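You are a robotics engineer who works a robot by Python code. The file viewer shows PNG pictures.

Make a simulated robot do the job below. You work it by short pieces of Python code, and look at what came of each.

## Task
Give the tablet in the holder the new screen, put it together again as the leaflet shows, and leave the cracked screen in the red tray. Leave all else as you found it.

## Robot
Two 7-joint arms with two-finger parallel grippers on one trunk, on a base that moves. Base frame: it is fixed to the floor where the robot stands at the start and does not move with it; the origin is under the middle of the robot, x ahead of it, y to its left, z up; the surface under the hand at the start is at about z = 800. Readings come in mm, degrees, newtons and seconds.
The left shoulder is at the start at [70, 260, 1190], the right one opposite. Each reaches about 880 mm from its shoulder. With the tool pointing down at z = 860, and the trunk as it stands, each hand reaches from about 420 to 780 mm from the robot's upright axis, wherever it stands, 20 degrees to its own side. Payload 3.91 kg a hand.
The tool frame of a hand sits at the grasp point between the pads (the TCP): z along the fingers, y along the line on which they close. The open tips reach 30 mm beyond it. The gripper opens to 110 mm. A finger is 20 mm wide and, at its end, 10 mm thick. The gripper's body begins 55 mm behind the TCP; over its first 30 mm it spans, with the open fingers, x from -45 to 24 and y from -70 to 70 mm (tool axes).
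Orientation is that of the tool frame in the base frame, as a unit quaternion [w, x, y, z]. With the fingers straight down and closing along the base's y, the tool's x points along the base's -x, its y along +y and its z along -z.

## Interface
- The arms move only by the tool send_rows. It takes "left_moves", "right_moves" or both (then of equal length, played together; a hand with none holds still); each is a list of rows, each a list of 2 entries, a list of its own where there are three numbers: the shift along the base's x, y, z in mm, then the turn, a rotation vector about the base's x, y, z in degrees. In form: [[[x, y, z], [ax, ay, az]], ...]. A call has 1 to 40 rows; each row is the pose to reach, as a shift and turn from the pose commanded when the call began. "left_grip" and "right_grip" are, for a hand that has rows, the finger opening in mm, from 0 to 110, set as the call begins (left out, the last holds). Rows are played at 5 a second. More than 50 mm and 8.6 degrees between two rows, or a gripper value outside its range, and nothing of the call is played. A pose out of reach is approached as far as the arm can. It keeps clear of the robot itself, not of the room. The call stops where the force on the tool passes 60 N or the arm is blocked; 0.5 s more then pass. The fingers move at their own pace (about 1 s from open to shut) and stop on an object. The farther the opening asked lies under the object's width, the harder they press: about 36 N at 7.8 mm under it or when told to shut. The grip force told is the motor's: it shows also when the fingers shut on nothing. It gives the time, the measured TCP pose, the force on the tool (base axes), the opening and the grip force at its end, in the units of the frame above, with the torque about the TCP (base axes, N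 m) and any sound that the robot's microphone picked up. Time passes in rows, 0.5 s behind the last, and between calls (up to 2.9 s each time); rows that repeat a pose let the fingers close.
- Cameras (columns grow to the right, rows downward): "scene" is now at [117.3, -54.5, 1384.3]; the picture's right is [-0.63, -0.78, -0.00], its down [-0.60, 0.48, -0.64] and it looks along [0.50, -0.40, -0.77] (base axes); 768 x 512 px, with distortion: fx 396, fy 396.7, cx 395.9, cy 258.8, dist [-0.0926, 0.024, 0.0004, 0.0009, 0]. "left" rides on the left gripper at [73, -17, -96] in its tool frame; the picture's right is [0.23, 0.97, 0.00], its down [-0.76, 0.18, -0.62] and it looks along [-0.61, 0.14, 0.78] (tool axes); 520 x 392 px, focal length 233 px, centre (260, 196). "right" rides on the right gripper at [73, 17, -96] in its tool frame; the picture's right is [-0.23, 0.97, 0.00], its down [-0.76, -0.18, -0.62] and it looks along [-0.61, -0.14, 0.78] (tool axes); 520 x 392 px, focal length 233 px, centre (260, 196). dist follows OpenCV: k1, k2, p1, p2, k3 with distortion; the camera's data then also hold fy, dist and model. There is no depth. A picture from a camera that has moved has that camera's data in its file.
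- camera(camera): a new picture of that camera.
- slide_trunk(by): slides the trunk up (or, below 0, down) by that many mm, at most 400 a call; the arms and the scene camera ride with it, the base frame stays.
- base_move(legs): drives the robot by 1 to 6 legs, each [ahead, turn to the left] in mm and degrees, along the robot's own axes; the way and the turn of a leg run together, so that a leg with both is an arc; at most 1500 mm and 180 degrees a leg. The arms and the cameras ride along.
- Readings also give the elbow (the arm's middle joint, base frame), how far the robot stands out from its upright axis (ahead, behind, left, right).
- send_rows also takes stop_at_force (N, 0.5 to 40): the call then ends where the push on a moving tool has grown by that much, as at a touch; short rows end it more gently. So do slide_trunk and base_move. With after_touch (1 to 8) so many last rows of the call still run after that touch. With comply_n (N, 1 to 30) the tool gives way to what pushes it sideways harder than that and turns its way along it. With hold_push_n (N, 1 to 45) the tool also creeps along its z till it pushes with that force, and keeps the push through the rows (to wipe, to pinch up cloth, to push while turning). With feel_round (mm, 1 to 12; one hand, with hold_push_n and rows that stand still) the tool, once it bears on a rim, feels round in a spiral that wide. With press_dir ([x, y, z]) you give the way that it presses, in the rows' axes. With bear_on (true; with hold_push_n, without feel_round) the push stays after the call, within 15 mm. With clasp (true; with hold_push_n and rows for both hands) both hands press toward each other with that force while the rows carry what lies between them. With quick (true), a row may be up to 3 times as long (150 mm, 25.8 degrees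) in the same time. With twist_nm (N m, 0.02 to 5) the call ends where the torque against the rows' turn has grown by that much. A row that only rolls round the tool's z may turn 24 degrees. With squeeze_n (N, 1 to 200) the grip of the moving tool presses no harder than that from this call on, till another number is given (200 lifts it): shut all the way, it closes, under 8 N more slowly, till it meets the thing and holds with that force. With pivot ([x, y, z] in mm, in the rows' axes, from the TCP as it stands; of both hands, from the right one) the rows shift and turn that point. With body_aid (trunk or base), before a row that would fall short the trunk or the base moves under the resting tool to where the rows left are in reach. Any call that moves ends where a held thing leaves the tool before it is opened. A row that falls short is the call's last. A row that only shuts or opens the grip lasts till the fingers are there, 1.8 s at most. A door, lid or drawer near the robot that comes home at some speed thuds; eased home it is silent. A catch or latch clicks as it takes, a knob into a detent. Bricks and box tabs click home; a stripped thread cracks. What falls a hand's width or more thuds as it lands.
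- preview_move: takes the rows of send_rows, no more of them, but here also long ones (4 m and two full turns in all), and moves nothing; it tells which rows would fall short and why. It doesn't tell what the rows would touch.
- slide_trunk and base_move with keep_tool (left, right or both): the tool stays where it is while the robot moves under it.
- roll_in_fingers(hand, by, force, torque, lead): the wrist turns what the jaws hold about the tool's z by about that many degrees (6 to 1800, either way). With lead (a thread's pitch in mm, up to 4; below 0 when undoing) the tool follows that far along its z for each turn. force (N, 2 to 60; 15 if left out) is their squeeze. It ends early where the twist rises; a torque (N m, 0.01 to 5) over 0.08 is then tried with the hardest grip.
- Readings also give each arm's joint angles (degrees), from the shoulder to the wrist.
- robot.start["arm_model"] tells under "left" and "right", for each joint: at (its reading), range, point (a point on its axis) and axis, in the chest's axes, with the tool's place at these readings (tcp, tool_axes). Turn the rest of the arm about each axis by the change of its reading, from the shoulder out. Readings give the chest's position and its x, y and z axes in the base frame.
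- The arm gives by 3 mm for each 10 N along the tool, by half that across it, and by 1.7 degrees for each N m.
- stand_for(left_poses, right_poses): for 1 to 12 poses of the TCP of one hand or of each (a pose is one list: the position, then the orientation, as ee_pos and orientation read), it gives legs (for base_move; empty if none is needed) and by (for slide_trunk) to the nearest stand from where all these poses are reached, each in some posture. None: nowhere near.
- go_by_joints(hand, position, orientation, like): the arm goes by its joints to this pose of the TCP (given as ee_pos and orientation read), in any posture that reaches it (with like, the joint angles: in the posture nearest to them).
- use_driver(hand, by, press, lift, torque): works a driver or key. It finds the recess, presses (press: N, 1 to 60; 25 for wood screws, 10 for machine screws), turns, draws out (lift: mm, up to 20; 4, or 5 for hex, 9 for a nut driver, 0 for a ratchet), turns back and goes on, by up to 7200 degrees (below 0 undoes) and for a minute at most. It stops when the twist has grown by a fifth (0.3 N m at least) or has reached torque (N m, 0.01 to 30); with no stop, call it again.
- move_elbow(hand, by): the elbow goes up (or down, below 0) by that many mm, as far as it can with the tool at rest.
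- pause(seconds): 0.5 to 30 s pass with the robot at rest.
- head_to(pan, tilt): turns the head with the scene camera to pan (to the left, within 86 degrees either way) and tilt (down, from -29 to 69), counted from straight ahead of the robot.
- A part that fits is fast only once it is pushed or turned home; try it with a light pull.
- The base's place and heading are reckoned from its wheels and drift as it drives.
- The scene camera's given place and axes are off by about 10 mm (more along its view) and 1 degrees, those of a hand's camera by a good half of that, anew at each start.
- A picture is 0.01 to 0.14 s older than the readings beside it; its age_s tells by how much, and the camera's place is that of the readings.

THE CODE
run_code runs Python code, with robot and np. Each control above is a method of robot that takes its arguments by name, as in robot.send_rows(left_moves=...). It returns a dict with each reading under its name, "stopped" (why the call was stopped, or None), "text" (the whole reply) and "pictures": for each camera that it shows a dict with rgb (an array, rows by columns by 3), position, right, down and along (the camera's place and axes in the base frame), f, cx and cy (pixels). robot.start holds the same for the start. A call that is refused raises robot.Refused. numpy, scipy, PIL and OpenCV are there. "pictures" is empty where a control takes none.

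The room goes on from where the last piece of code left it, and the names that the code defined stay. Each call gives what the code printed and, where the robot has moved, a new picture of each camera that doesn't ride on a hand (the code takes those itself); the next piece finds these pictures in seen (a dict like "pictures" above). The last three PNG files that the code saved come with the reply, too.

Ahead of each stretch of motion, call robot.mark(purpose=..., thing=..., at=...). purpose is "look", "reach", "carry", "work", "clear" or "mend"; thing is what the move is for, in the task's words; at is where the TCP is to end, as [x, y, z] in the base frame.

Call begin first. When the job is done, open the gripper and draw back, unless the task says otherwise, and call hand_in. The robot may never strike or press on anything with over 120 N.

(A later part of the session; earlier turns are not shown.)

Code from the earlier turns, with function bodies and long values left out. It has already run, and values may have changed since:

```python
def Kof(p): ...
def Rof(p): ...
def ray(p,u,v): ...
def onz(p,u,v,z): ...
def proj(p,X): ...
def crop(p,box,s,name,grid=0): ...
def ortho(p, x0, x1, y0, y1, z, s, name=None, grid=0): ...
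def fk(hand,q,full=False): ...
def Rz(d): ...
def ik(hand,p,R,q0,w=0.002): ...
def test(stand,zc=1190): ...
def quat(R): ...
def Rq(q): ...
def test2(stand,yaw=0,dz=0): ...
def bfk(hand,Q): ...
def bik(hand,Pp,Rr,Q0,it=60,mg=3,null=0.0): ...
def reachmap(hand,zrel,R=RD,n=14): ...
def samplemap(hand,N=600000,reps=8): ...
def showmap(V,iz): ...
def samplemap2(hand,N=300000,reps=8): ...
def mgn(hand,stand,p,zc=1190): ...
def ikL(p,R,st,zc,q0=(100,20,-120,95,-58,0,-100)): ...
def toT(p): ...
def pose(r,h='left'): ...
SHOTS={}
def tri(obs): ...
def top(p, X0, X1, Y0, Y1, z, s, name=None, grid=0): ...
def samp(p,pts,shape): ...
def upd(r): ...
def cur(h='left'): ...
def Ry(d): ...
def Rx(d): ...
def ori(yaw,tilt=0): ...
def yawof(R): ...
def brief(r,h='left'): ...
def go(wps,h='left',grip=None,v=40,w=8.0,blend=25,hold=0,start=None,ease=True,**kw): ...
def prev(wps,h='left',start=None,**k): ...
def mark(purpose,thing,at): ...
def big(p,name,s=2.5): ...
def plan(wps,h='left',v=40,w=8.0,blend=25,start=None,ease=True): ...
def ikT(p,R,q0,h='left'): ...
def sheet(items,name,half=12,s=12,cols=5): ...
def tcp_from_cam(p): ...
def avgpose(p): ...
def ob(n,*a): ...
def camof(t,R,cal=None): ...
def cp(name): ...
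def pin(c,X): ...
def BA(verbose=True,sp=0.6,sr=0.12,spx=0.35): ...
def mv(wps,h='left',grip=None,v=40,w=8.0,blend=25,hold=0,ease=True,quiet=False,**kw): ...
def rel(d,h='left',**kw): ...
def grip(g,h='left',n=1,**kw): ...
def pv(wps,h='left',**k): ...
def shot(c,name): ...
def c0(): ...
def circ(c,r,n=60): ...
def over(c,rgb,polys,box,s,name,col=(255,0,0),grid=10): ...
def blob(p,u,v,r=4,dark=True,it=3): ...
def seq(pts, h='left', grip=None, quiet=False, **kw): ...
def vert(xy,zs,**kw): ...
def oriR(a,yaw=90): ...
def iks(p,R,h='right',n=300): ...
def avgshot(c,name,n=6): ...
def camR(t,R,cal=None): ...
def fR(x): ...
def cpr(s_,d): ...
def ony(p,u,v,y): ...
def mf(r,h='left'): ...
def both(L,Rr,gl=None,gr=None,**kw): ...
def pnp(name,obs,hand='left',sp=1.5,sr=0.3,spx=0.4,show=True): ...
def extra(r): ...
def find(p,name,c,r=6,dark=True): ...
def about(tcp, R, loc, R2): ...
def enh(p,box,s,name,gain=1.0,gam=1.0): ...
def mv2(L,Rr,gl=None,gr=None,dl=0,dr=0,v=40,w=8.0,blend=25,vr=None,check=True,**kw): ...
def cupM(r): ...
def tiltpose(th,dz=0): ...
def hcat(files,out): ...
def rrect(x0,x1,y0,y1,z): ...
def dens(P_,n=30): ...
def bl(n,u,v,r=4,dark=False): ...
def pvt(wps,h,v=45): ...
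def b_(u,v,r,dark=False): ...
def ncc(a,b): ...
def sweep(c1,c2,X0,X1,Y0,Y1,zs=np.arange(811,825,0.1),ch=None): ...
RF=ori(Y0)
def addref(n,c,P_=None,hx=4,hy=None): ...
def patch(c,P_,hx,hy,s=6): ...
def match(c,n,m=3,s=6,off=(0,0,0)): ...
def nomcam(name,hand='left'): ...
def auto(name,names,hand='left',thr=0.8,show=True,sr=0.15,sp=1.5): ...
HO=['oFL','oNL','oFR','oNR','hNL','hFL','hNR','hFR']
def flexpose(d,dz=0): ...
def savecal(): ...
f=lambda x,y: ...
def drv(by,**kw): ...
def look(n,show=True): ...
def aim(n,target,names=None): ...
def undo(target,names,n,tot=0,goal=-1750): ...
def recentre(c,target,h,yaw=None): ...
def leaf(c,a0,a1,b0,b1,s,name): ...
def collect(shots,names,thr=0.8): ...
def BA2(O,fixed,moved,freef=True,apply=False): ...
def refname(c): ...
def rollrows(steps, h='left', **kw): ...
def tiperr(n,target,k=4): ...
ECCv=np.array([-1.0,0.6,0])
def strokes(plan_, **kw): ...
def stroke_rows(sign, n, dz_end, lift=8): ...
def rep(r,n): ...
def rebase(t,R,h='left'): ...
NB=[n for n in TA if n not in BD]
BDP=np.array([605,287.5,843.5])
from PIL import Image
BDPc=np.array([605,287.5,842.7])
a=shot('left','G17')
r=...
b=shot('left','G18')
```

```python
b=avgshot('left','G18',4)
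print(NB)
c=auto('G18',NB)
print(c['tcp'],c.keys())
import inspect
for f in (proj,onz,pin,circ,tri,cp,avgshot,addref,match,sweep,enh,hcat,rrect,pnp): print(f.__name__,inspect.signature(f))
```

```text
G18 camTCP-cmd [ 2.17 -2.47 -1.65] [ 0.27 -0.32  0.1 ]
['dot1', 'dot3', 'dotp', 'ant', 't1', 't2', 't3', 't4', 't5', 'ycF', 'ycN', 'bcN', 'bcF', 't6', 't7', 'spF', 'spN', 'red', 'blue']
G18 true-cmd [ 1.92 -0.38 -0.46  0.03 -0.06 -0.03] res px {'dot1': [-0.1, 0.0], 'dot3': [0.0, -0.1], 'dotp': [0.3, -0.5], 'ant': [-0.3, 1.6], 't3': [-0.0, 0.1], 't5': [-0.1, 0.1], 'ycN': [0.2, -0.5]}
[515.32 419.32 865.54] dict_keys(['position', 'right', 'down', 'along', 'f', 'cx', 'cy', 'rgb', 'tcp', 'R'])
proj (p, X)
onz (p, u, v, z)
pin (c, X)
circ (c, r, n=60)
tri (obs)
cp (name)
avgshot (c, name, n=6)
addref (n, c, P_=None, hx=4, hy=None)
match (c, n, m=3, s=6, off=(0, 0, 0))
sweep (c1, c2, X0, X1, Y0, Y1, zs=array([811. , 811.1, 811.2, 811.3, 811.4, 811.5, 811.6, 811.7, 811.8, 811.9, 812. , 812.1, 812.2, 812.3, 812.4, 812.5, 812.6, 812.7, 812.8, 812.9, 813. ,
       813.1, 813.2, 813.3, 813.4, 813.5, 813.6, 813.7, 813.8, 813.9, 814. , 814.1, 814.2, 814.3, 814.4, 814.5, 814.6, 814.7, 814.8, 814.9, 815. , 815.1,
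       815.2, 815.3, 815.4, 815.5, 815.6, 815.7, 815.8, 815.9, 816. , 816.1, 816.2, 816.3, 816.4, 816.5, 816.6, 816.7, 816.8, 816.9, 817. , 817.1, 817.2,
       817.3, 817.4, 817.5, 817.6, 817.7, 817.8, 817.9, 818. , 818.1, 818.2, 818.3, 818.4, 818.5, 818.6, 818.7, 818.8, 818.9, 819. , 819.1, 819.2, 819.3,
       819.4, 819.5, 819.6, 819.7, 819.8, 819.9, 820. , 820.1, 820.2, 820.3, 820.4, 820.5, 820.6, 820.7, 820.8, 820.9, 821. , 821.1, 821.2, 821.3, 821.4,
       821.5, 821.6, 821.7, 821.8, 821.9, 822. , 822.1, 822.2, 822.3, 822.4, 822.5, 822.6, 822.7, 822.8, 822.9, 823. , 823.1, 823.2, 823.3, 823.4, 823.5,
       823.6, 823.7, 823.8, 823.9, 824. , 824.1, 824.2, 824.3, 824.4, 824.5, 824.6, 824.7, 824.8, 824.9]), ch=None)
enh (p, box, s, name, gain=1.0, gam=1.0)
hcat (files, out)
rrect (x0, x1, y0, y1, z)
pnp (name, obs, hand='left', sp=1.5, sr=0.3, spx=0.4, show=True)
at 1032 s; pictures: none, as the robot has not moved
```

```python
polys=[circ([513.4,425.7,820.3],2.5),circ([513.4,425.7,818.4],2.5),circ([513.6,437.8,819.3],1.0),circ([403.85,426.0,815.3],1.5),circ([404.3,438.3,819.3],1.0)]
over(c,c['rgb'],polys,(235,105,290,160),16,'a.png')
crop(SHOTS['G18'],(235,105,290,160),16,'b.png')
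hcat(['a.png','b.png'],'c.png')
over(c,c['rgb'],polys,(65,65,120,120),16,'a.png')
crop(SHOTS['G18'],(65,65,120,120),16,'b.png')
hcat(['a.png','b.png'],'d.png')
import os
os.remove('a.png');os.remove('b.png')
c2=auto('G18',HO)
```

```text
Traceback (most recent call last):
  File "code179", line 10, in <module>
    os.remove('a.png');os.remove('b.png')
    ~~~~~~~~~^^^^^^^^^
FileNotFoundError: [Errno 2] No such file or directory: 'a.png'
at 1032 s; pictures: c.png, d.png
```

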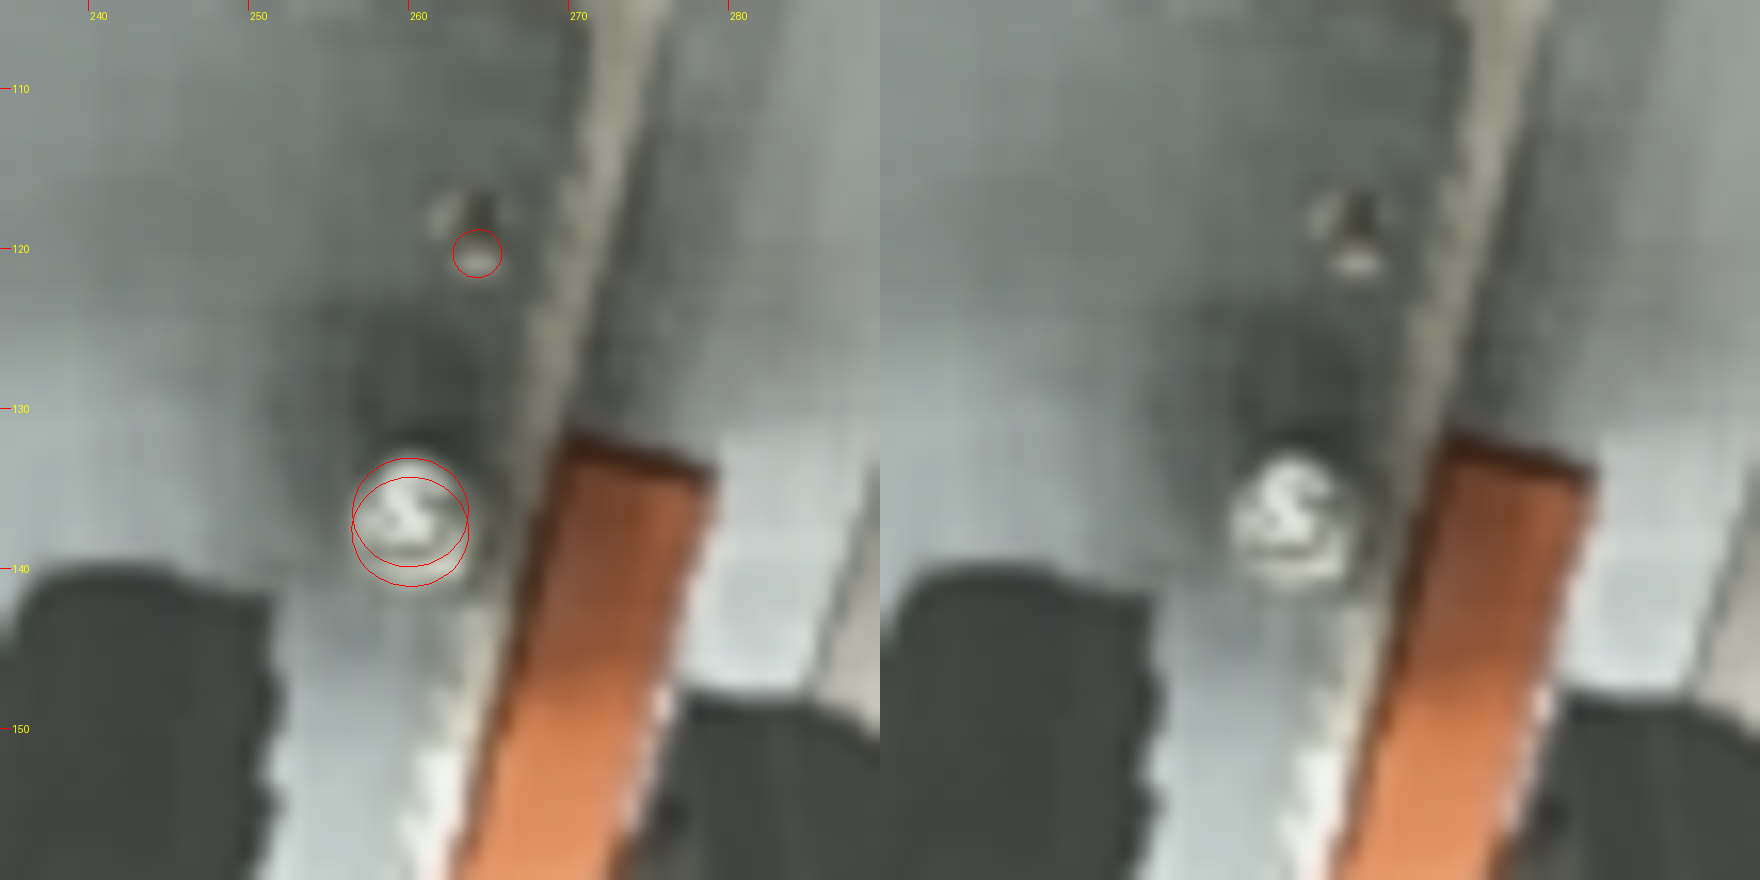

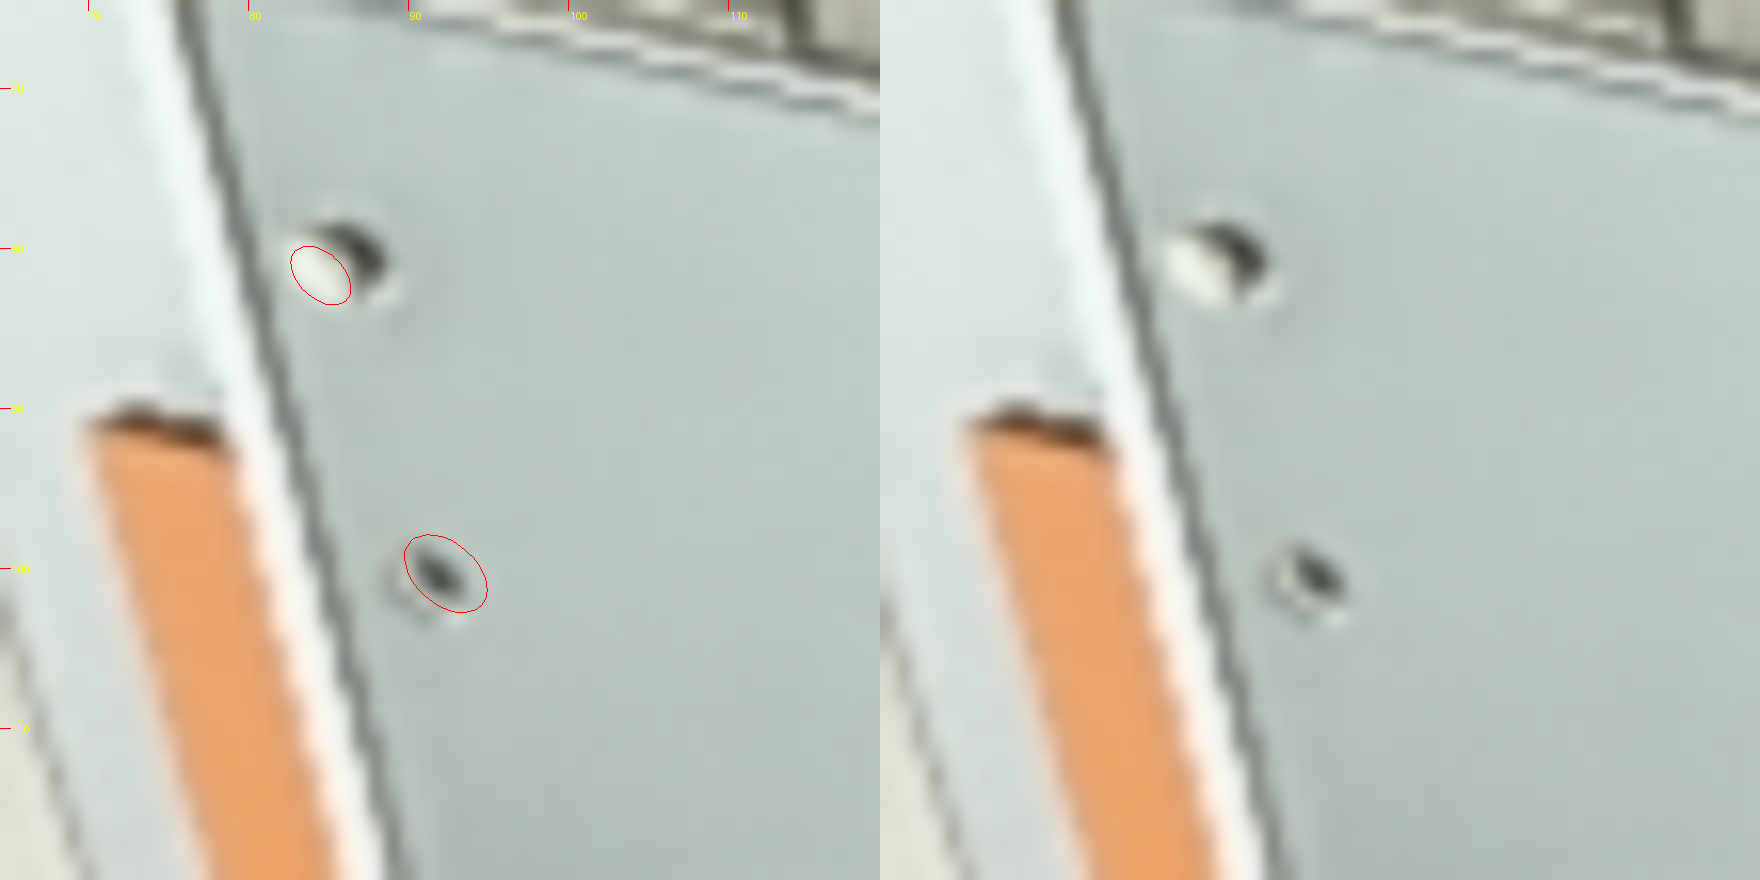

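```python
c2=auto('G18',HO)
r=mv([(np.array([512.6,419.9,852.5]),RF)],'left',v=15,hold=3)
b=avgshot('left','G19',4)
c=auto('G19',NB); c2=auto('G19',HO)
print(c['tcp'])
over(c,c['rgb'],polys,(230,115,300,175),14,'a.png')
```

```text
G18 true-cmd [ 1.59 -1.03 -0.56 -0.01 -0.08 -0.03] res px {'oFL': [-0.0, 0.2], 'oNL': [0.1, -0.1], 'hFL': [-0.0, -0.1]}
t=1033.2 left T=[512.12 418.97 854.1 ] yaw=269.8 z=[0.006, 0.003, -1.0] F=[-0.14  0.33 -0.5 ] M=[-0.0, -0.02, 0.02] w=14.4 gf=0.0 q=[72.6, 42.3, -101.7, 96.9, -68.0, -15.8, 55.1] stop=None
   left joints allow a turn about the tool's z of: [240.0, -120.0]
   meas-cmd [-0.48 -0.93  1.6 ] [ 0.19 -0.37  0.19]
G19 camTCP-cmd [ 1.72 -0.33 -0.5 ] [ 0.13 -0.22  0.13]
G19 true-cmd [ 1.07 -0.36 -0.33  0.04 -0.03 -0.05] res px {'dot1': [-0.1, 0.0], 'dot3': [0.0, -0.0], 'dotp': [0.5, -0.5], 'ant': [-0.3, 1.7], 't5': [-0.3, 0.1], 'ycN': [0.2, -0.4]}
G19 true-cmd [ 0.66 -1.35 -0.66 -0.01 -0.08 -0.12] res px {'oFL': [-0.1, 0.2], 'oNL': [0.1, -0.1]}
[513.67 419.54 852.17]
at 1033 s; pictures: scene, a.png
```

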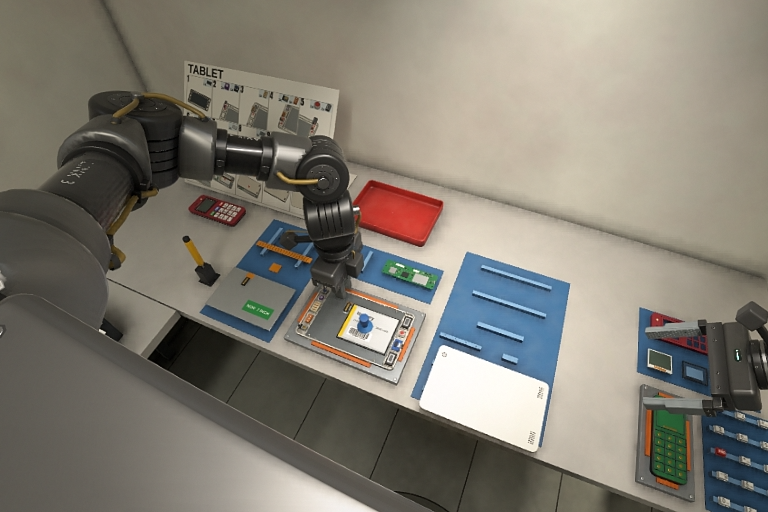

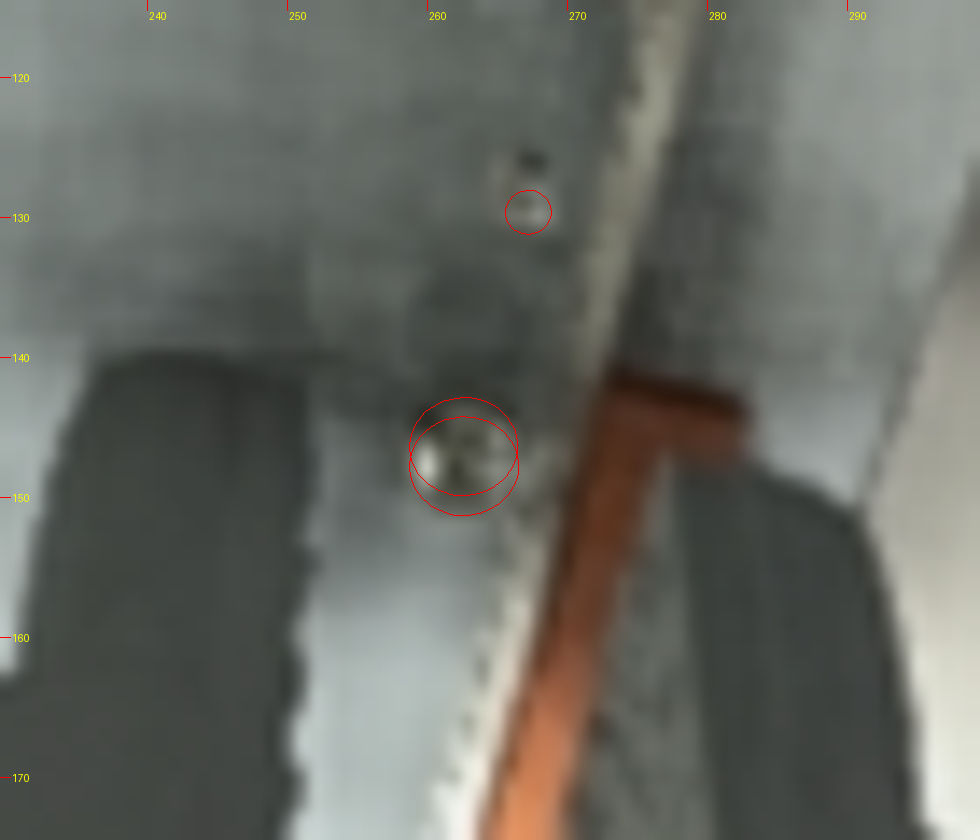

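```python
GS=np.array([512.35,420.05,848.5])
mark('reach','screw',GS)
r=seq([(GS+[0,0,3.0],RF),(GS+[0,0,2.0],RF),(GS+[0,0,1.0],RF)]+[(GS,RF)]*4,'left',grip=8.5)
print(mf(r,'left'))
b=avgshot('left','G20',4)
c=auto('G20',NB)
print(c['tcp'])
over(c,c['rgb'],polys,(230,115,300,175),14,'a.png')
```

```text
t=1034.7 left T=[512.01 418.89 849.4 ] yaw=269.8 z=[0.004, 0.004, -1.0] F=[-0.1   0.02  0.3 ] M=[0.02, -0.02, 0.0] w=8.3 gf=0.0 q=[72.1, 42.2, -101.8, 96.4, -67.5, -16.0, 54.7] stop=None
   left joints allow a turn about the tool's z of: [240.0, -120.0]
   meas-cmd [-0.34 -1.16  0.9 ] [ 0.2  -0.25  0.19]
[-0.2   0.29  0.  ]
G20 camTCP-cmd [ 0.51 -1.5  -1.19] [ 0.12 -0.24  0.17]
G20 true-cmd [ 0.86  0.1  -0.35  0.05 -0.05 -0.02] res px {'dot1': [-0.1, -0.0], 'dot3': [0.0, -0.1], 'dotp': [0.4, -0.5], 'ant': [-0.3, 1.9], 't3': [-0.1, 0.1], 't5': [0.0, 0.1], 'ycN': [0.2, -0.4]}
[513.21 420.15 848.15]
at 1035 s; pictures: scene, a.png
```

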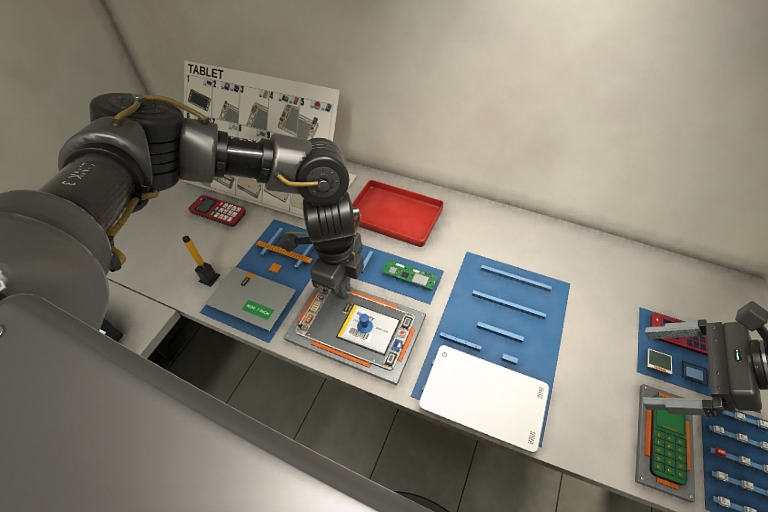

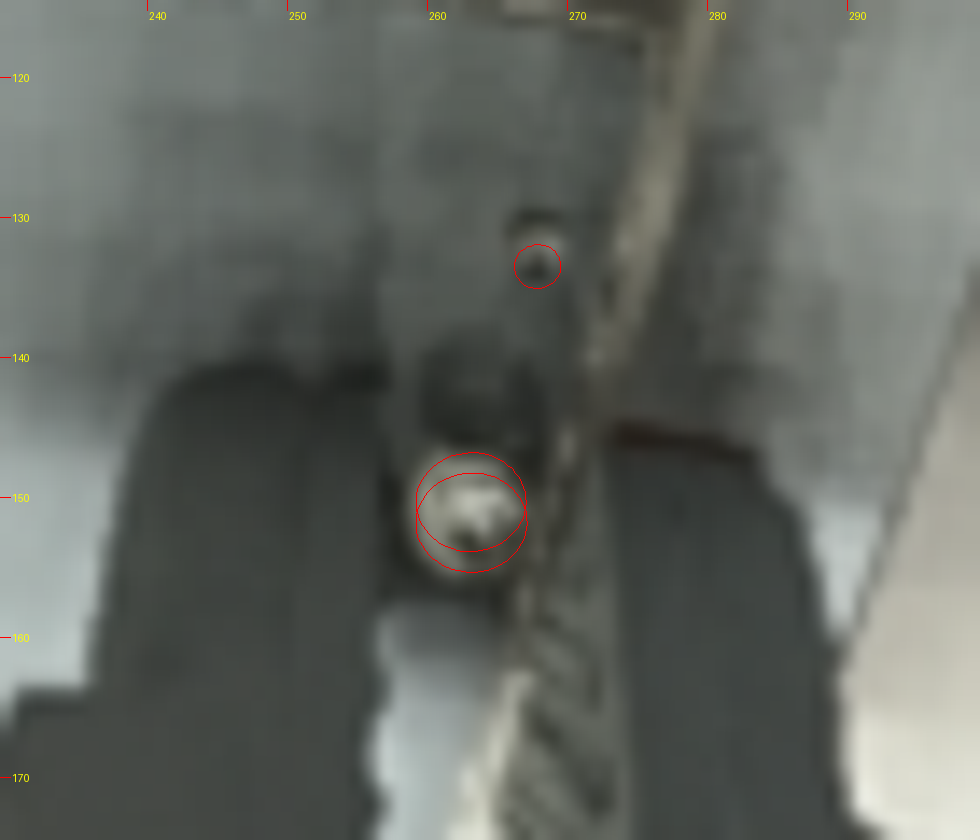

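```python
r=seq([(GS+[0.1,0,0],RF)]*5,'left',grip=0,squeeze_n=12)
print(mf(r,'left'))
b=avgshot('left','G21',4)
c=auto('G21',NB)
print(c['tcp'])
over(c,c['rgb'],polys,(230,115,300,175),14,'a.png')
```

```text
t=1036.1 left T=[512.22 418.95 849.4 ] yaw=269.8 z=[0.004, 0.004, -1.0] F=[-0.29 -0.45  0.8 ] M=[0.0, 0.02, 0.0] w=5.0 gf=11.3 q=[72.1, 42.2, -101.8, 96.3, -67.5, -16.0, 54.6] stop=None
   left joints allow a turn about the tool's z of: [240.0, -120.0]
   meas-cmd [-0.23 -1.1   0.9 ] [ 0.2  -0.25  0.19]
[-0.07  0.2   0.24]
G21 camTCP-cmd [ 0.64 -1.39 -1.23] [ 0.15 -0.22  0.2 ]
G21 true-cmd [ 0.85  0.04 -0.48  0.03 -0.07 -0.06] res px {'dot1': [-0.1, -0.0], 'dot3': [0.0, -0.1], 'dotp': [0.5, -0.6], 'ant': [-0.2, 1.8], 't3': [0.1, 0.1], 't5': [-0.1, 0.1], 'ycF': [-0.7, 0.1], 'ycN': [0.3, -0.4]}
[513.3  420.09 848.02]
at 1036 s; pictures: scene, a.png
```

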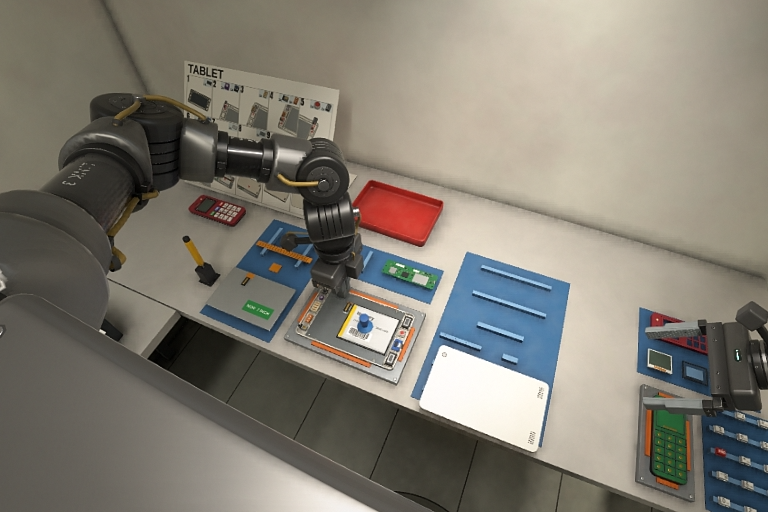

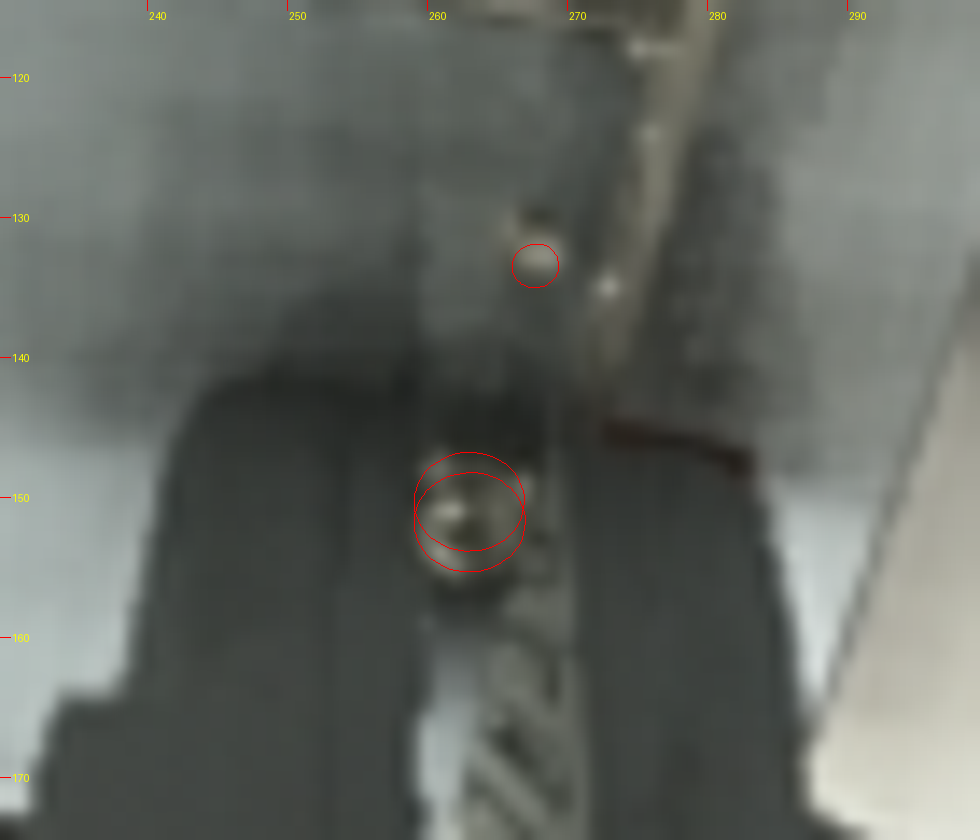

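```python
SG_true=c['tcp'].copy(); SG_R=c['R'].copy()
SCR_tool=SG_R.T@(np.array([513.4,425.7,818.4])-SG_true); print('screw head bottom in tool',SCR_tool)
c18=cp('G18') if False else auto('G18',NB,show=False)
crop(SHOTS['G18'],(315,190,385,255),14,'b.png',10)
crop(SHOTS['G17'],(255,0,355,70),10,'c.png',10)
mark('carry','screw',[610,365,846])
r=seq([(GS+[0.1,0,z],RF) for z in (0.7,1.5,3,5,5)],'left')
print(mf(r,'left'))
b=avgshot('left','G22',3)
c=auto('G22',NB)
over(c,c['rgb'],polys,(230,115,300,175),14,'a.png')
```

```text
screw head bottom in tool [ 5.59  0.02 29.63]
t=1037.2 left T=[513.18 419.68 853.4 ] yaw=269.8 z=[0.004, 0.004, -1.0] F=[-0.61  0.02 -1.6 ] M=[-0.05, 0.02, 0.01] w=5.0 gf=10.8 q=[72.5, 42.3, -101.5, 96.9, -68.1, -15.8, 55.1] stop=None
   left joints allow a turn about the tool's z of: [240.0, -120.0]
   meas-cmd [ 0.73 -0.37 -0.1 ] [ 0.2  -0.25  0.19]
None
G22 camTCP-cmd [ 0.8  -1.13 -1.11] [ 0.13 -0.19  0.07]
G22 true-cmd [ 1.01  0.07 -3.64  0.04  0.18  0.07] res px {'dot1': [-0.2, 0.2], 'dot3': [0.1, -0.0], 'dotp': [0.6, -1.2], 'ant': [0.0, 1.4], 't3': [0.3, -0.4], 't5': [-0.1, 0.5], 'ycF': [-0.7, -0.6], 'ycN': [-0.1, 0.1]}
at 1037 s; pictures: scene, b.png, c.png, a.png
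```

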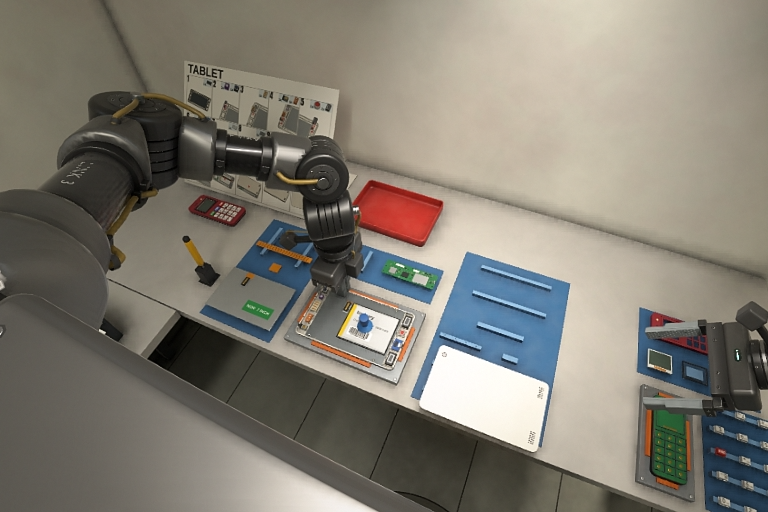

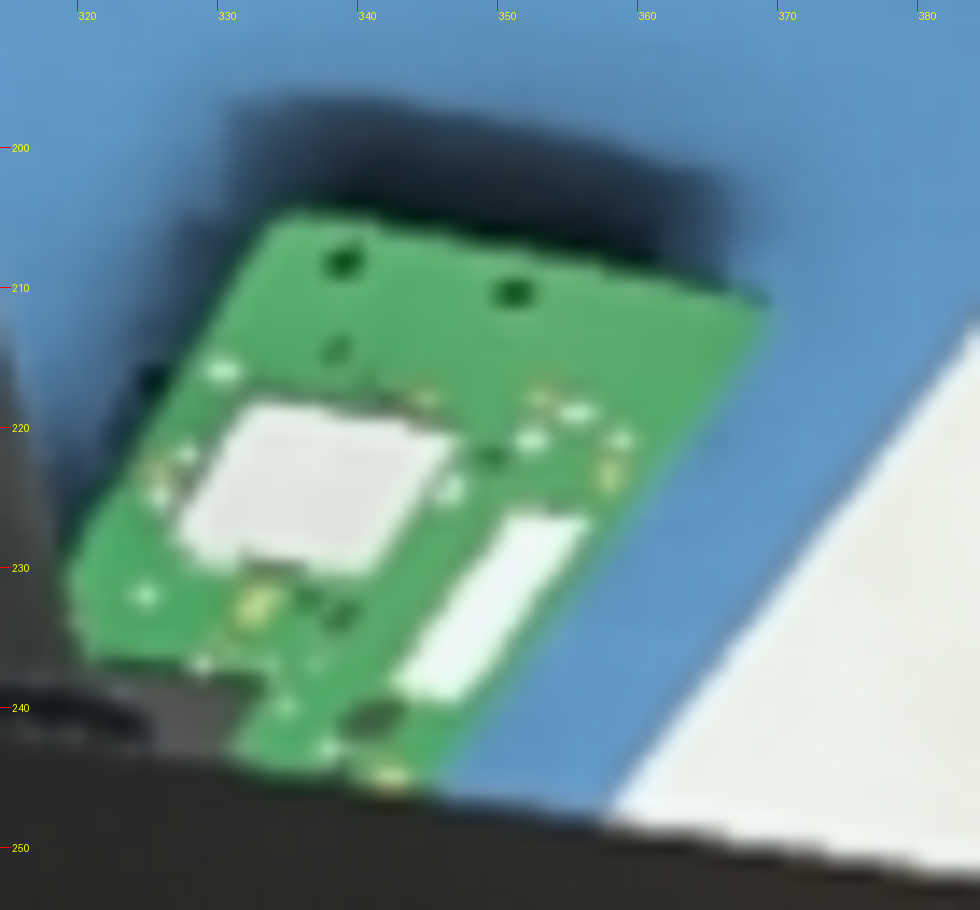

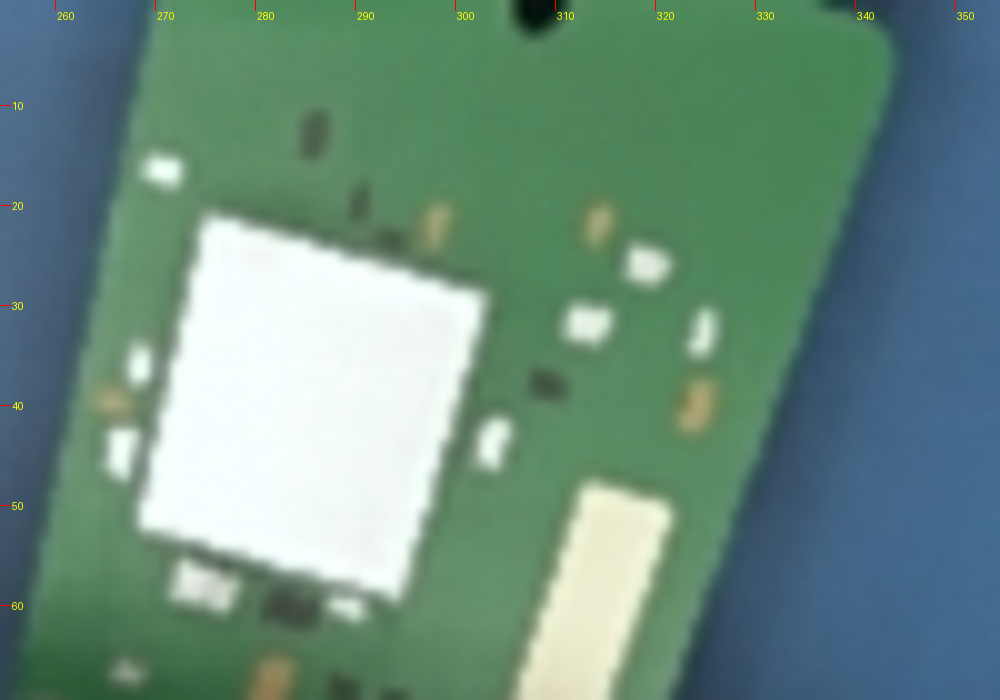

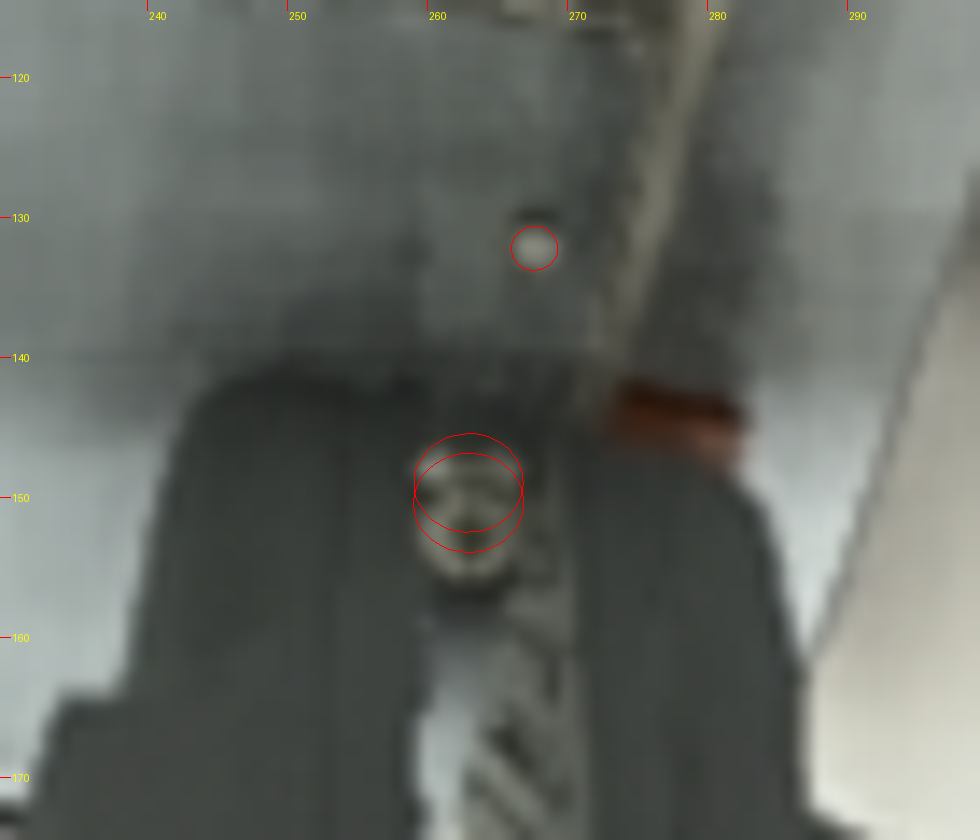

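```python
GS1=GS+[0.1,0,0]
SAX=GS1+RF@np.array([5.59,0.02,0])   # screw axis in cmd coordinates
def spose(ang,dz,ax=None,off=(5.59,0.02,0)):
    ax=SAX if ax is None else ax
    R=ori(269.65+ang); return (ax-R@np.array(off)+[0,0,dz],R)
mark('mend','screw',spose(60,1.0)[0])
r=seq([spose(0,z) for z in (3.5,2,1.0,0.9)]+[spose(a,0.9+a/600) for a in (6,14,22,30,38,46,54,60,60,60,60)],'left')
print(mf(r,'left'))
b=avgshot('left','G23',3)
Image.fromarray(b['rgb']).resize((1040,784),Image.LANCZOS).save('b.png')
c=auto('G23',NB)
over(c,c['rgb'],polys,(220,115,310,185),11,'a.png')
```

```text
t=1040.3 left T=[518.73 422.96 848.9 ] yaw=330.1 z=[-0.002, 0.004, -1.0] F=[-0.18 -0.37 -0.9 ] M=[0.03, 0.0, -0.01] w=4.7 gf=10.6 q=[68.8, 42.4, -95.2, 94.3, -71.6, -17.0, 112.4] stop=None
   left joints allow a turn about the tool's z of: [300.0, -60.0]
   meas-cmd [ 1.41  0.16 -0.6 ] [0.21 0.09 0.41]
[-0.47 -0.06 -1.26]
G23 camTCP-cmd [ 0.71 -1.2  -1.27] [0.31 0.2  0.42]
G23 true-cmd [ 1.15 -0.29 -1.3   0.11  0.06  0.12] res px {'dotp': [1.3, -0.3], 'ant': [-0.7, 0.1], 't1': [-0.0, -0.1], 't3': [-0.0, 0.0], 't5': [-0.2, 0.2], 'ycF': [0.3, 0.1], 'spF': [-0.0, -0.4]}
at 1040 s; pictures: scene, b.png, a.png
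```

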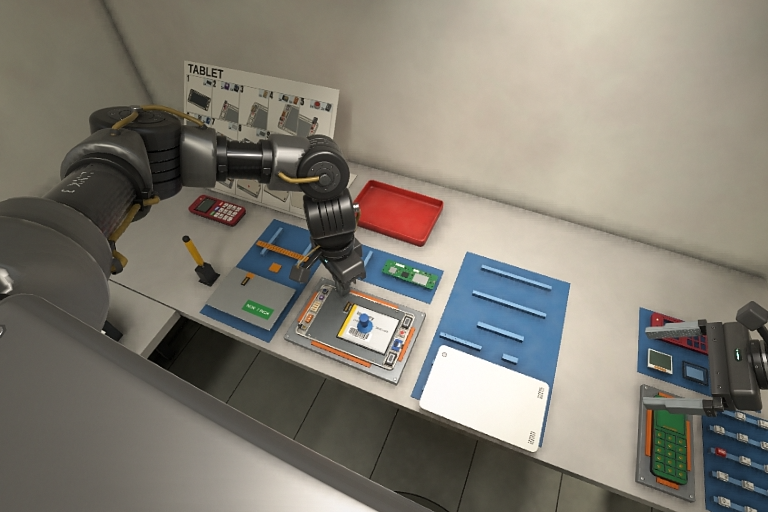

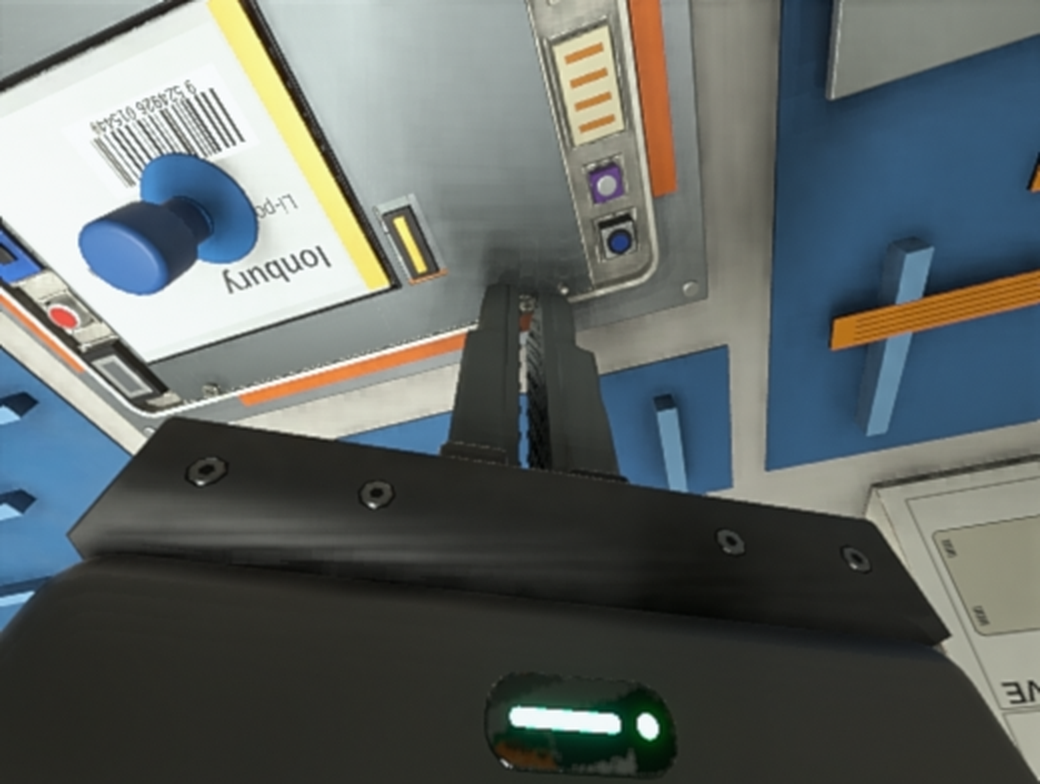

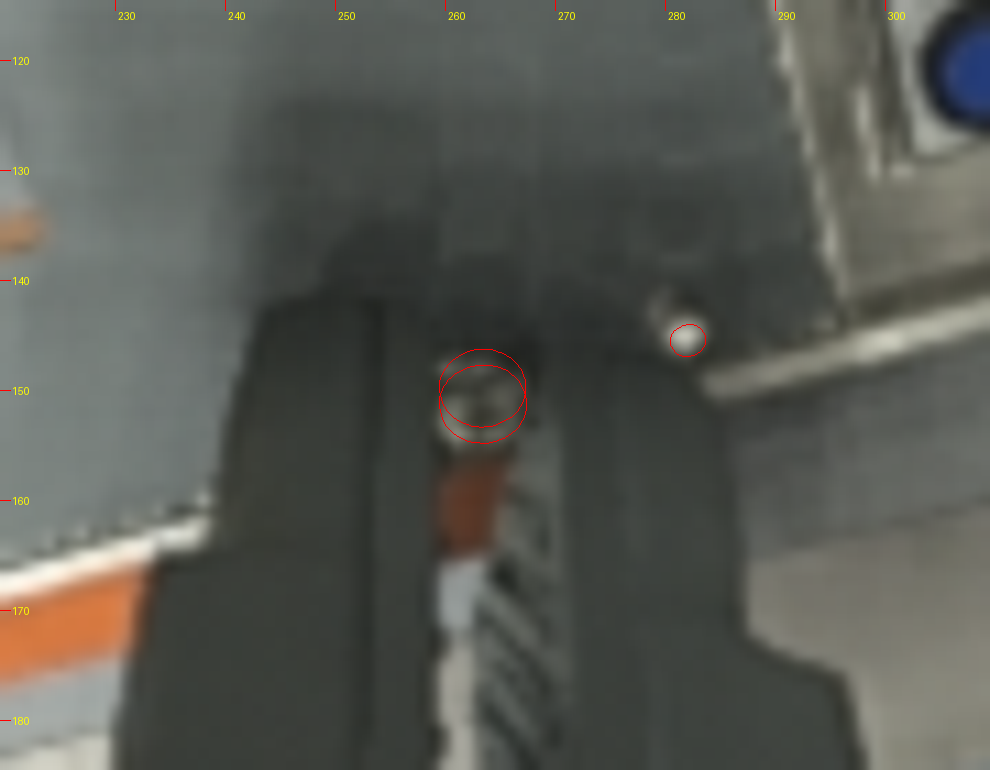

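```python
print(HO)
for n in ('G21','G22','G23'):
    try:
        c2=auto(n,HO); print(n,c2['tcp'], c2['tcp']+c2['R']@SCR_tool)
        c1=auto(n,NB,show=False); print('   tablet frame',c1['tcp']+c1['R']@SCR_tool)
    except Exception as e: print(n,e)
print(ECCv)
```

```text
['oFL', 'oNL', 'oFR', 'oNR', 'hNL', 'hFL', 'hNR', 'hFR']
G21 true-cmd [ 0.87 -0.44 -0.44 -0.   -0.01  0.01] res px {'oNL': [0.0, 0.0]}
G21 [513.32 419.61 848.06] [513.39 425.2  818.44]
   tablet frame [513.4 425.7 818.4]
G22 true-cmd [ 0.7  -0.86 -1.84 -0.01 -0.03  0.02] res px {'oFL': [-0.0, -0.0], 'oNL': [0.0, 0.0]}
G22 [513.15 419.19 851.66] [513.22 424.78 822.03]
   tablet frame [513.42 425.73 820.24]
G23 true-cmd [0. 0. 0. 0. 0. 0.] res px {}
G23 [517.32 422.8  849.5 ] [512.5  425.65 819.87]
   tablet frame [513.61 425.4  818.59]
[-1.   0.6  0. ]
at 1040 s; pictures: none, as the robot has not moved
```

```python
def fstroke(z0=0.35,z1=1.1,a0=-58,a1=60):
    n=int(np.ceil((a1-a0)/8.4))
    r=seq([spose(a1,z0)]*2,'left',quiet=True)
    r=seq([spose(a1,z0)]*2+[spose(a,z0) for a in np.linspace(a1,a0,n+1)[1:]]+[spose(a0,z0)],'left',grip=10,quiet=True)
    print('back',np.round(r['left']['force'] if 'left' in r else 0,2) if False else '',mf(r,'left'))
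    return r
r=fstroke()
b=avgshot('left','G24',3)
c=auto('G24',NB); print(c['tcp']+c['R']@SCR_tool)
over(c,c['rgb'],polys,(220,115,310,185),11,'a.png')
```

```text
back  None
G24 camTCP-cmd [ 0.22 -1.83 -1.72] [-0.42  0.05  0.21]
G24 true-cmd [ 1.42 -1.55 -0.45 -0.01 -0.    0.04] res px {'dot1': [-0.0, 0.0], 'dot3': [-0.0, -0.2], 'dotp': [-0.3, -0.5], 'ant': [0.5, 0.9]}
[513.93 424.09 818.77]
at 1045 s; pictures: scene, a.png
```

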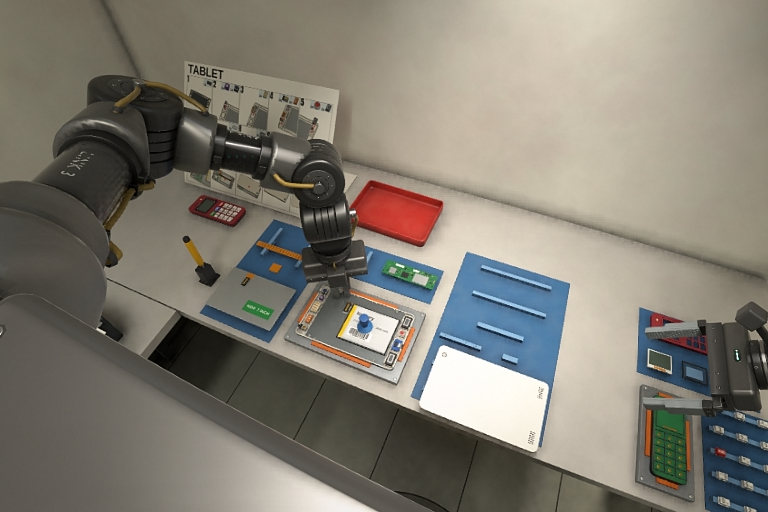

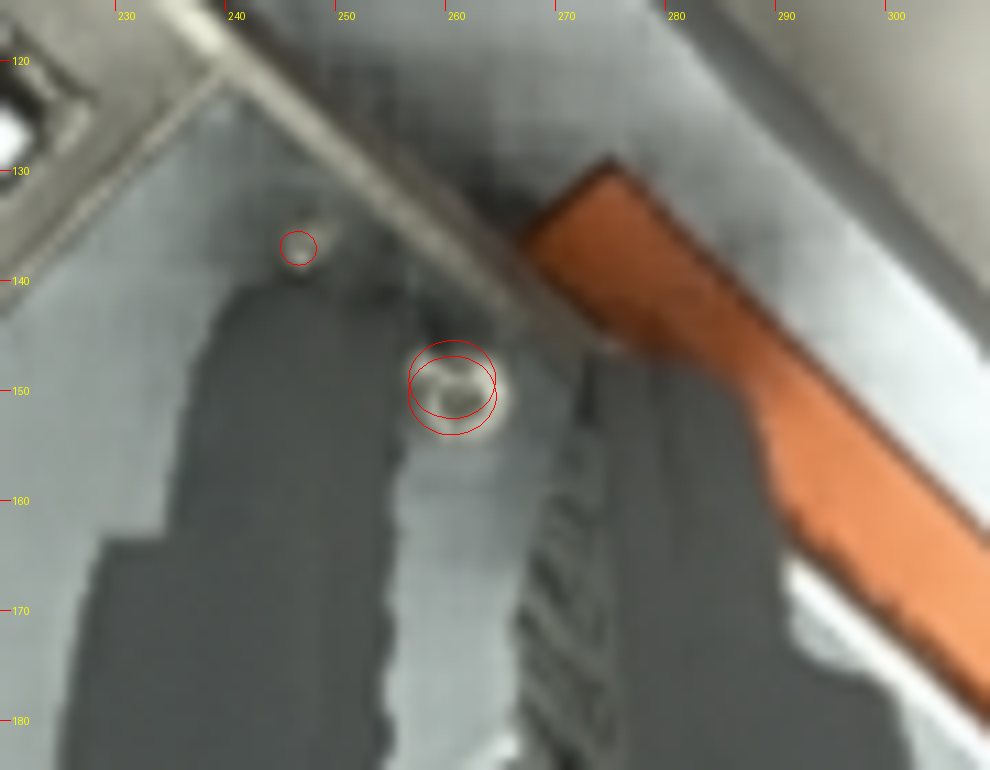

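```python
def sposec(a,dz):
    p,R=spose(a,dz)
    k=max(0,-a/58)
    return (p+k*np.array([-0.3,1.2,0]),R)
def fturn(z0=0.35,z1=1.3,a0=-58,a1=60):
    n=int(np.ceil((a1-a0)/8.4))
    r=seq([sposec(a0,z0)]*5+[sposec(a,z0+(z1-z0)*min(1,(a-a0)/40)) for a in np.linspace(a0,a1,n+1)[1:]]+[sposec(a1,z1)]*3,'left',grip=0,squeeze_n=12)
    print(mf(r,'left'))
    return r
r=fturn()
b=avgshot('left','G25',3)
c=auto('G25',NB); print(c['tcp']+c['R']@SCR_tool)
over(c,c['rgb'],polys,(220,115,310,185),11,'a.png')
```

```text
t=1049.5 left T=[517.46 422.19 849.7 ] yaw=330.1 z=[0.003, 0.003, -1.0] F=[-0.02  0.92  1.  ] M=[0.03, -0.02, -0.01] w=4.5 gf=11.3 q=[67.8, 42.6, -93.8, 94.6, -72.2, -17.9, 112.1] stop=None
   left joints allow a turn about the tool's z of: [300.0, -60.0]
   meas-cmd [ 0.14 -0.61 -0.1 ] [ 0.2  -0.16  0.41]
[0.36 0.79 0.52]
G25 camTCP-cmd [ 1.12 -0.54 -2.34] [ 0.28 -0.21  0.3 ]
G25 true-cmd [ 0.65  0.1  -1.04  0.03  0.03  0.1 ] res px {'dotp': [1.2, -0.2], 'ant': [-0.8, -0.2], 't1': [-0.1, -0.0], 't3': [-0.1, 0.1], 't5': [0.1, 0.4], 'ycF': [0.1, 0.2], 'spF': [0.4, -0.4], 'red': [-0.6, -0.1]}
[513.13 425.75 819.14]
at 1050 s; pictures: scene, a.png
```

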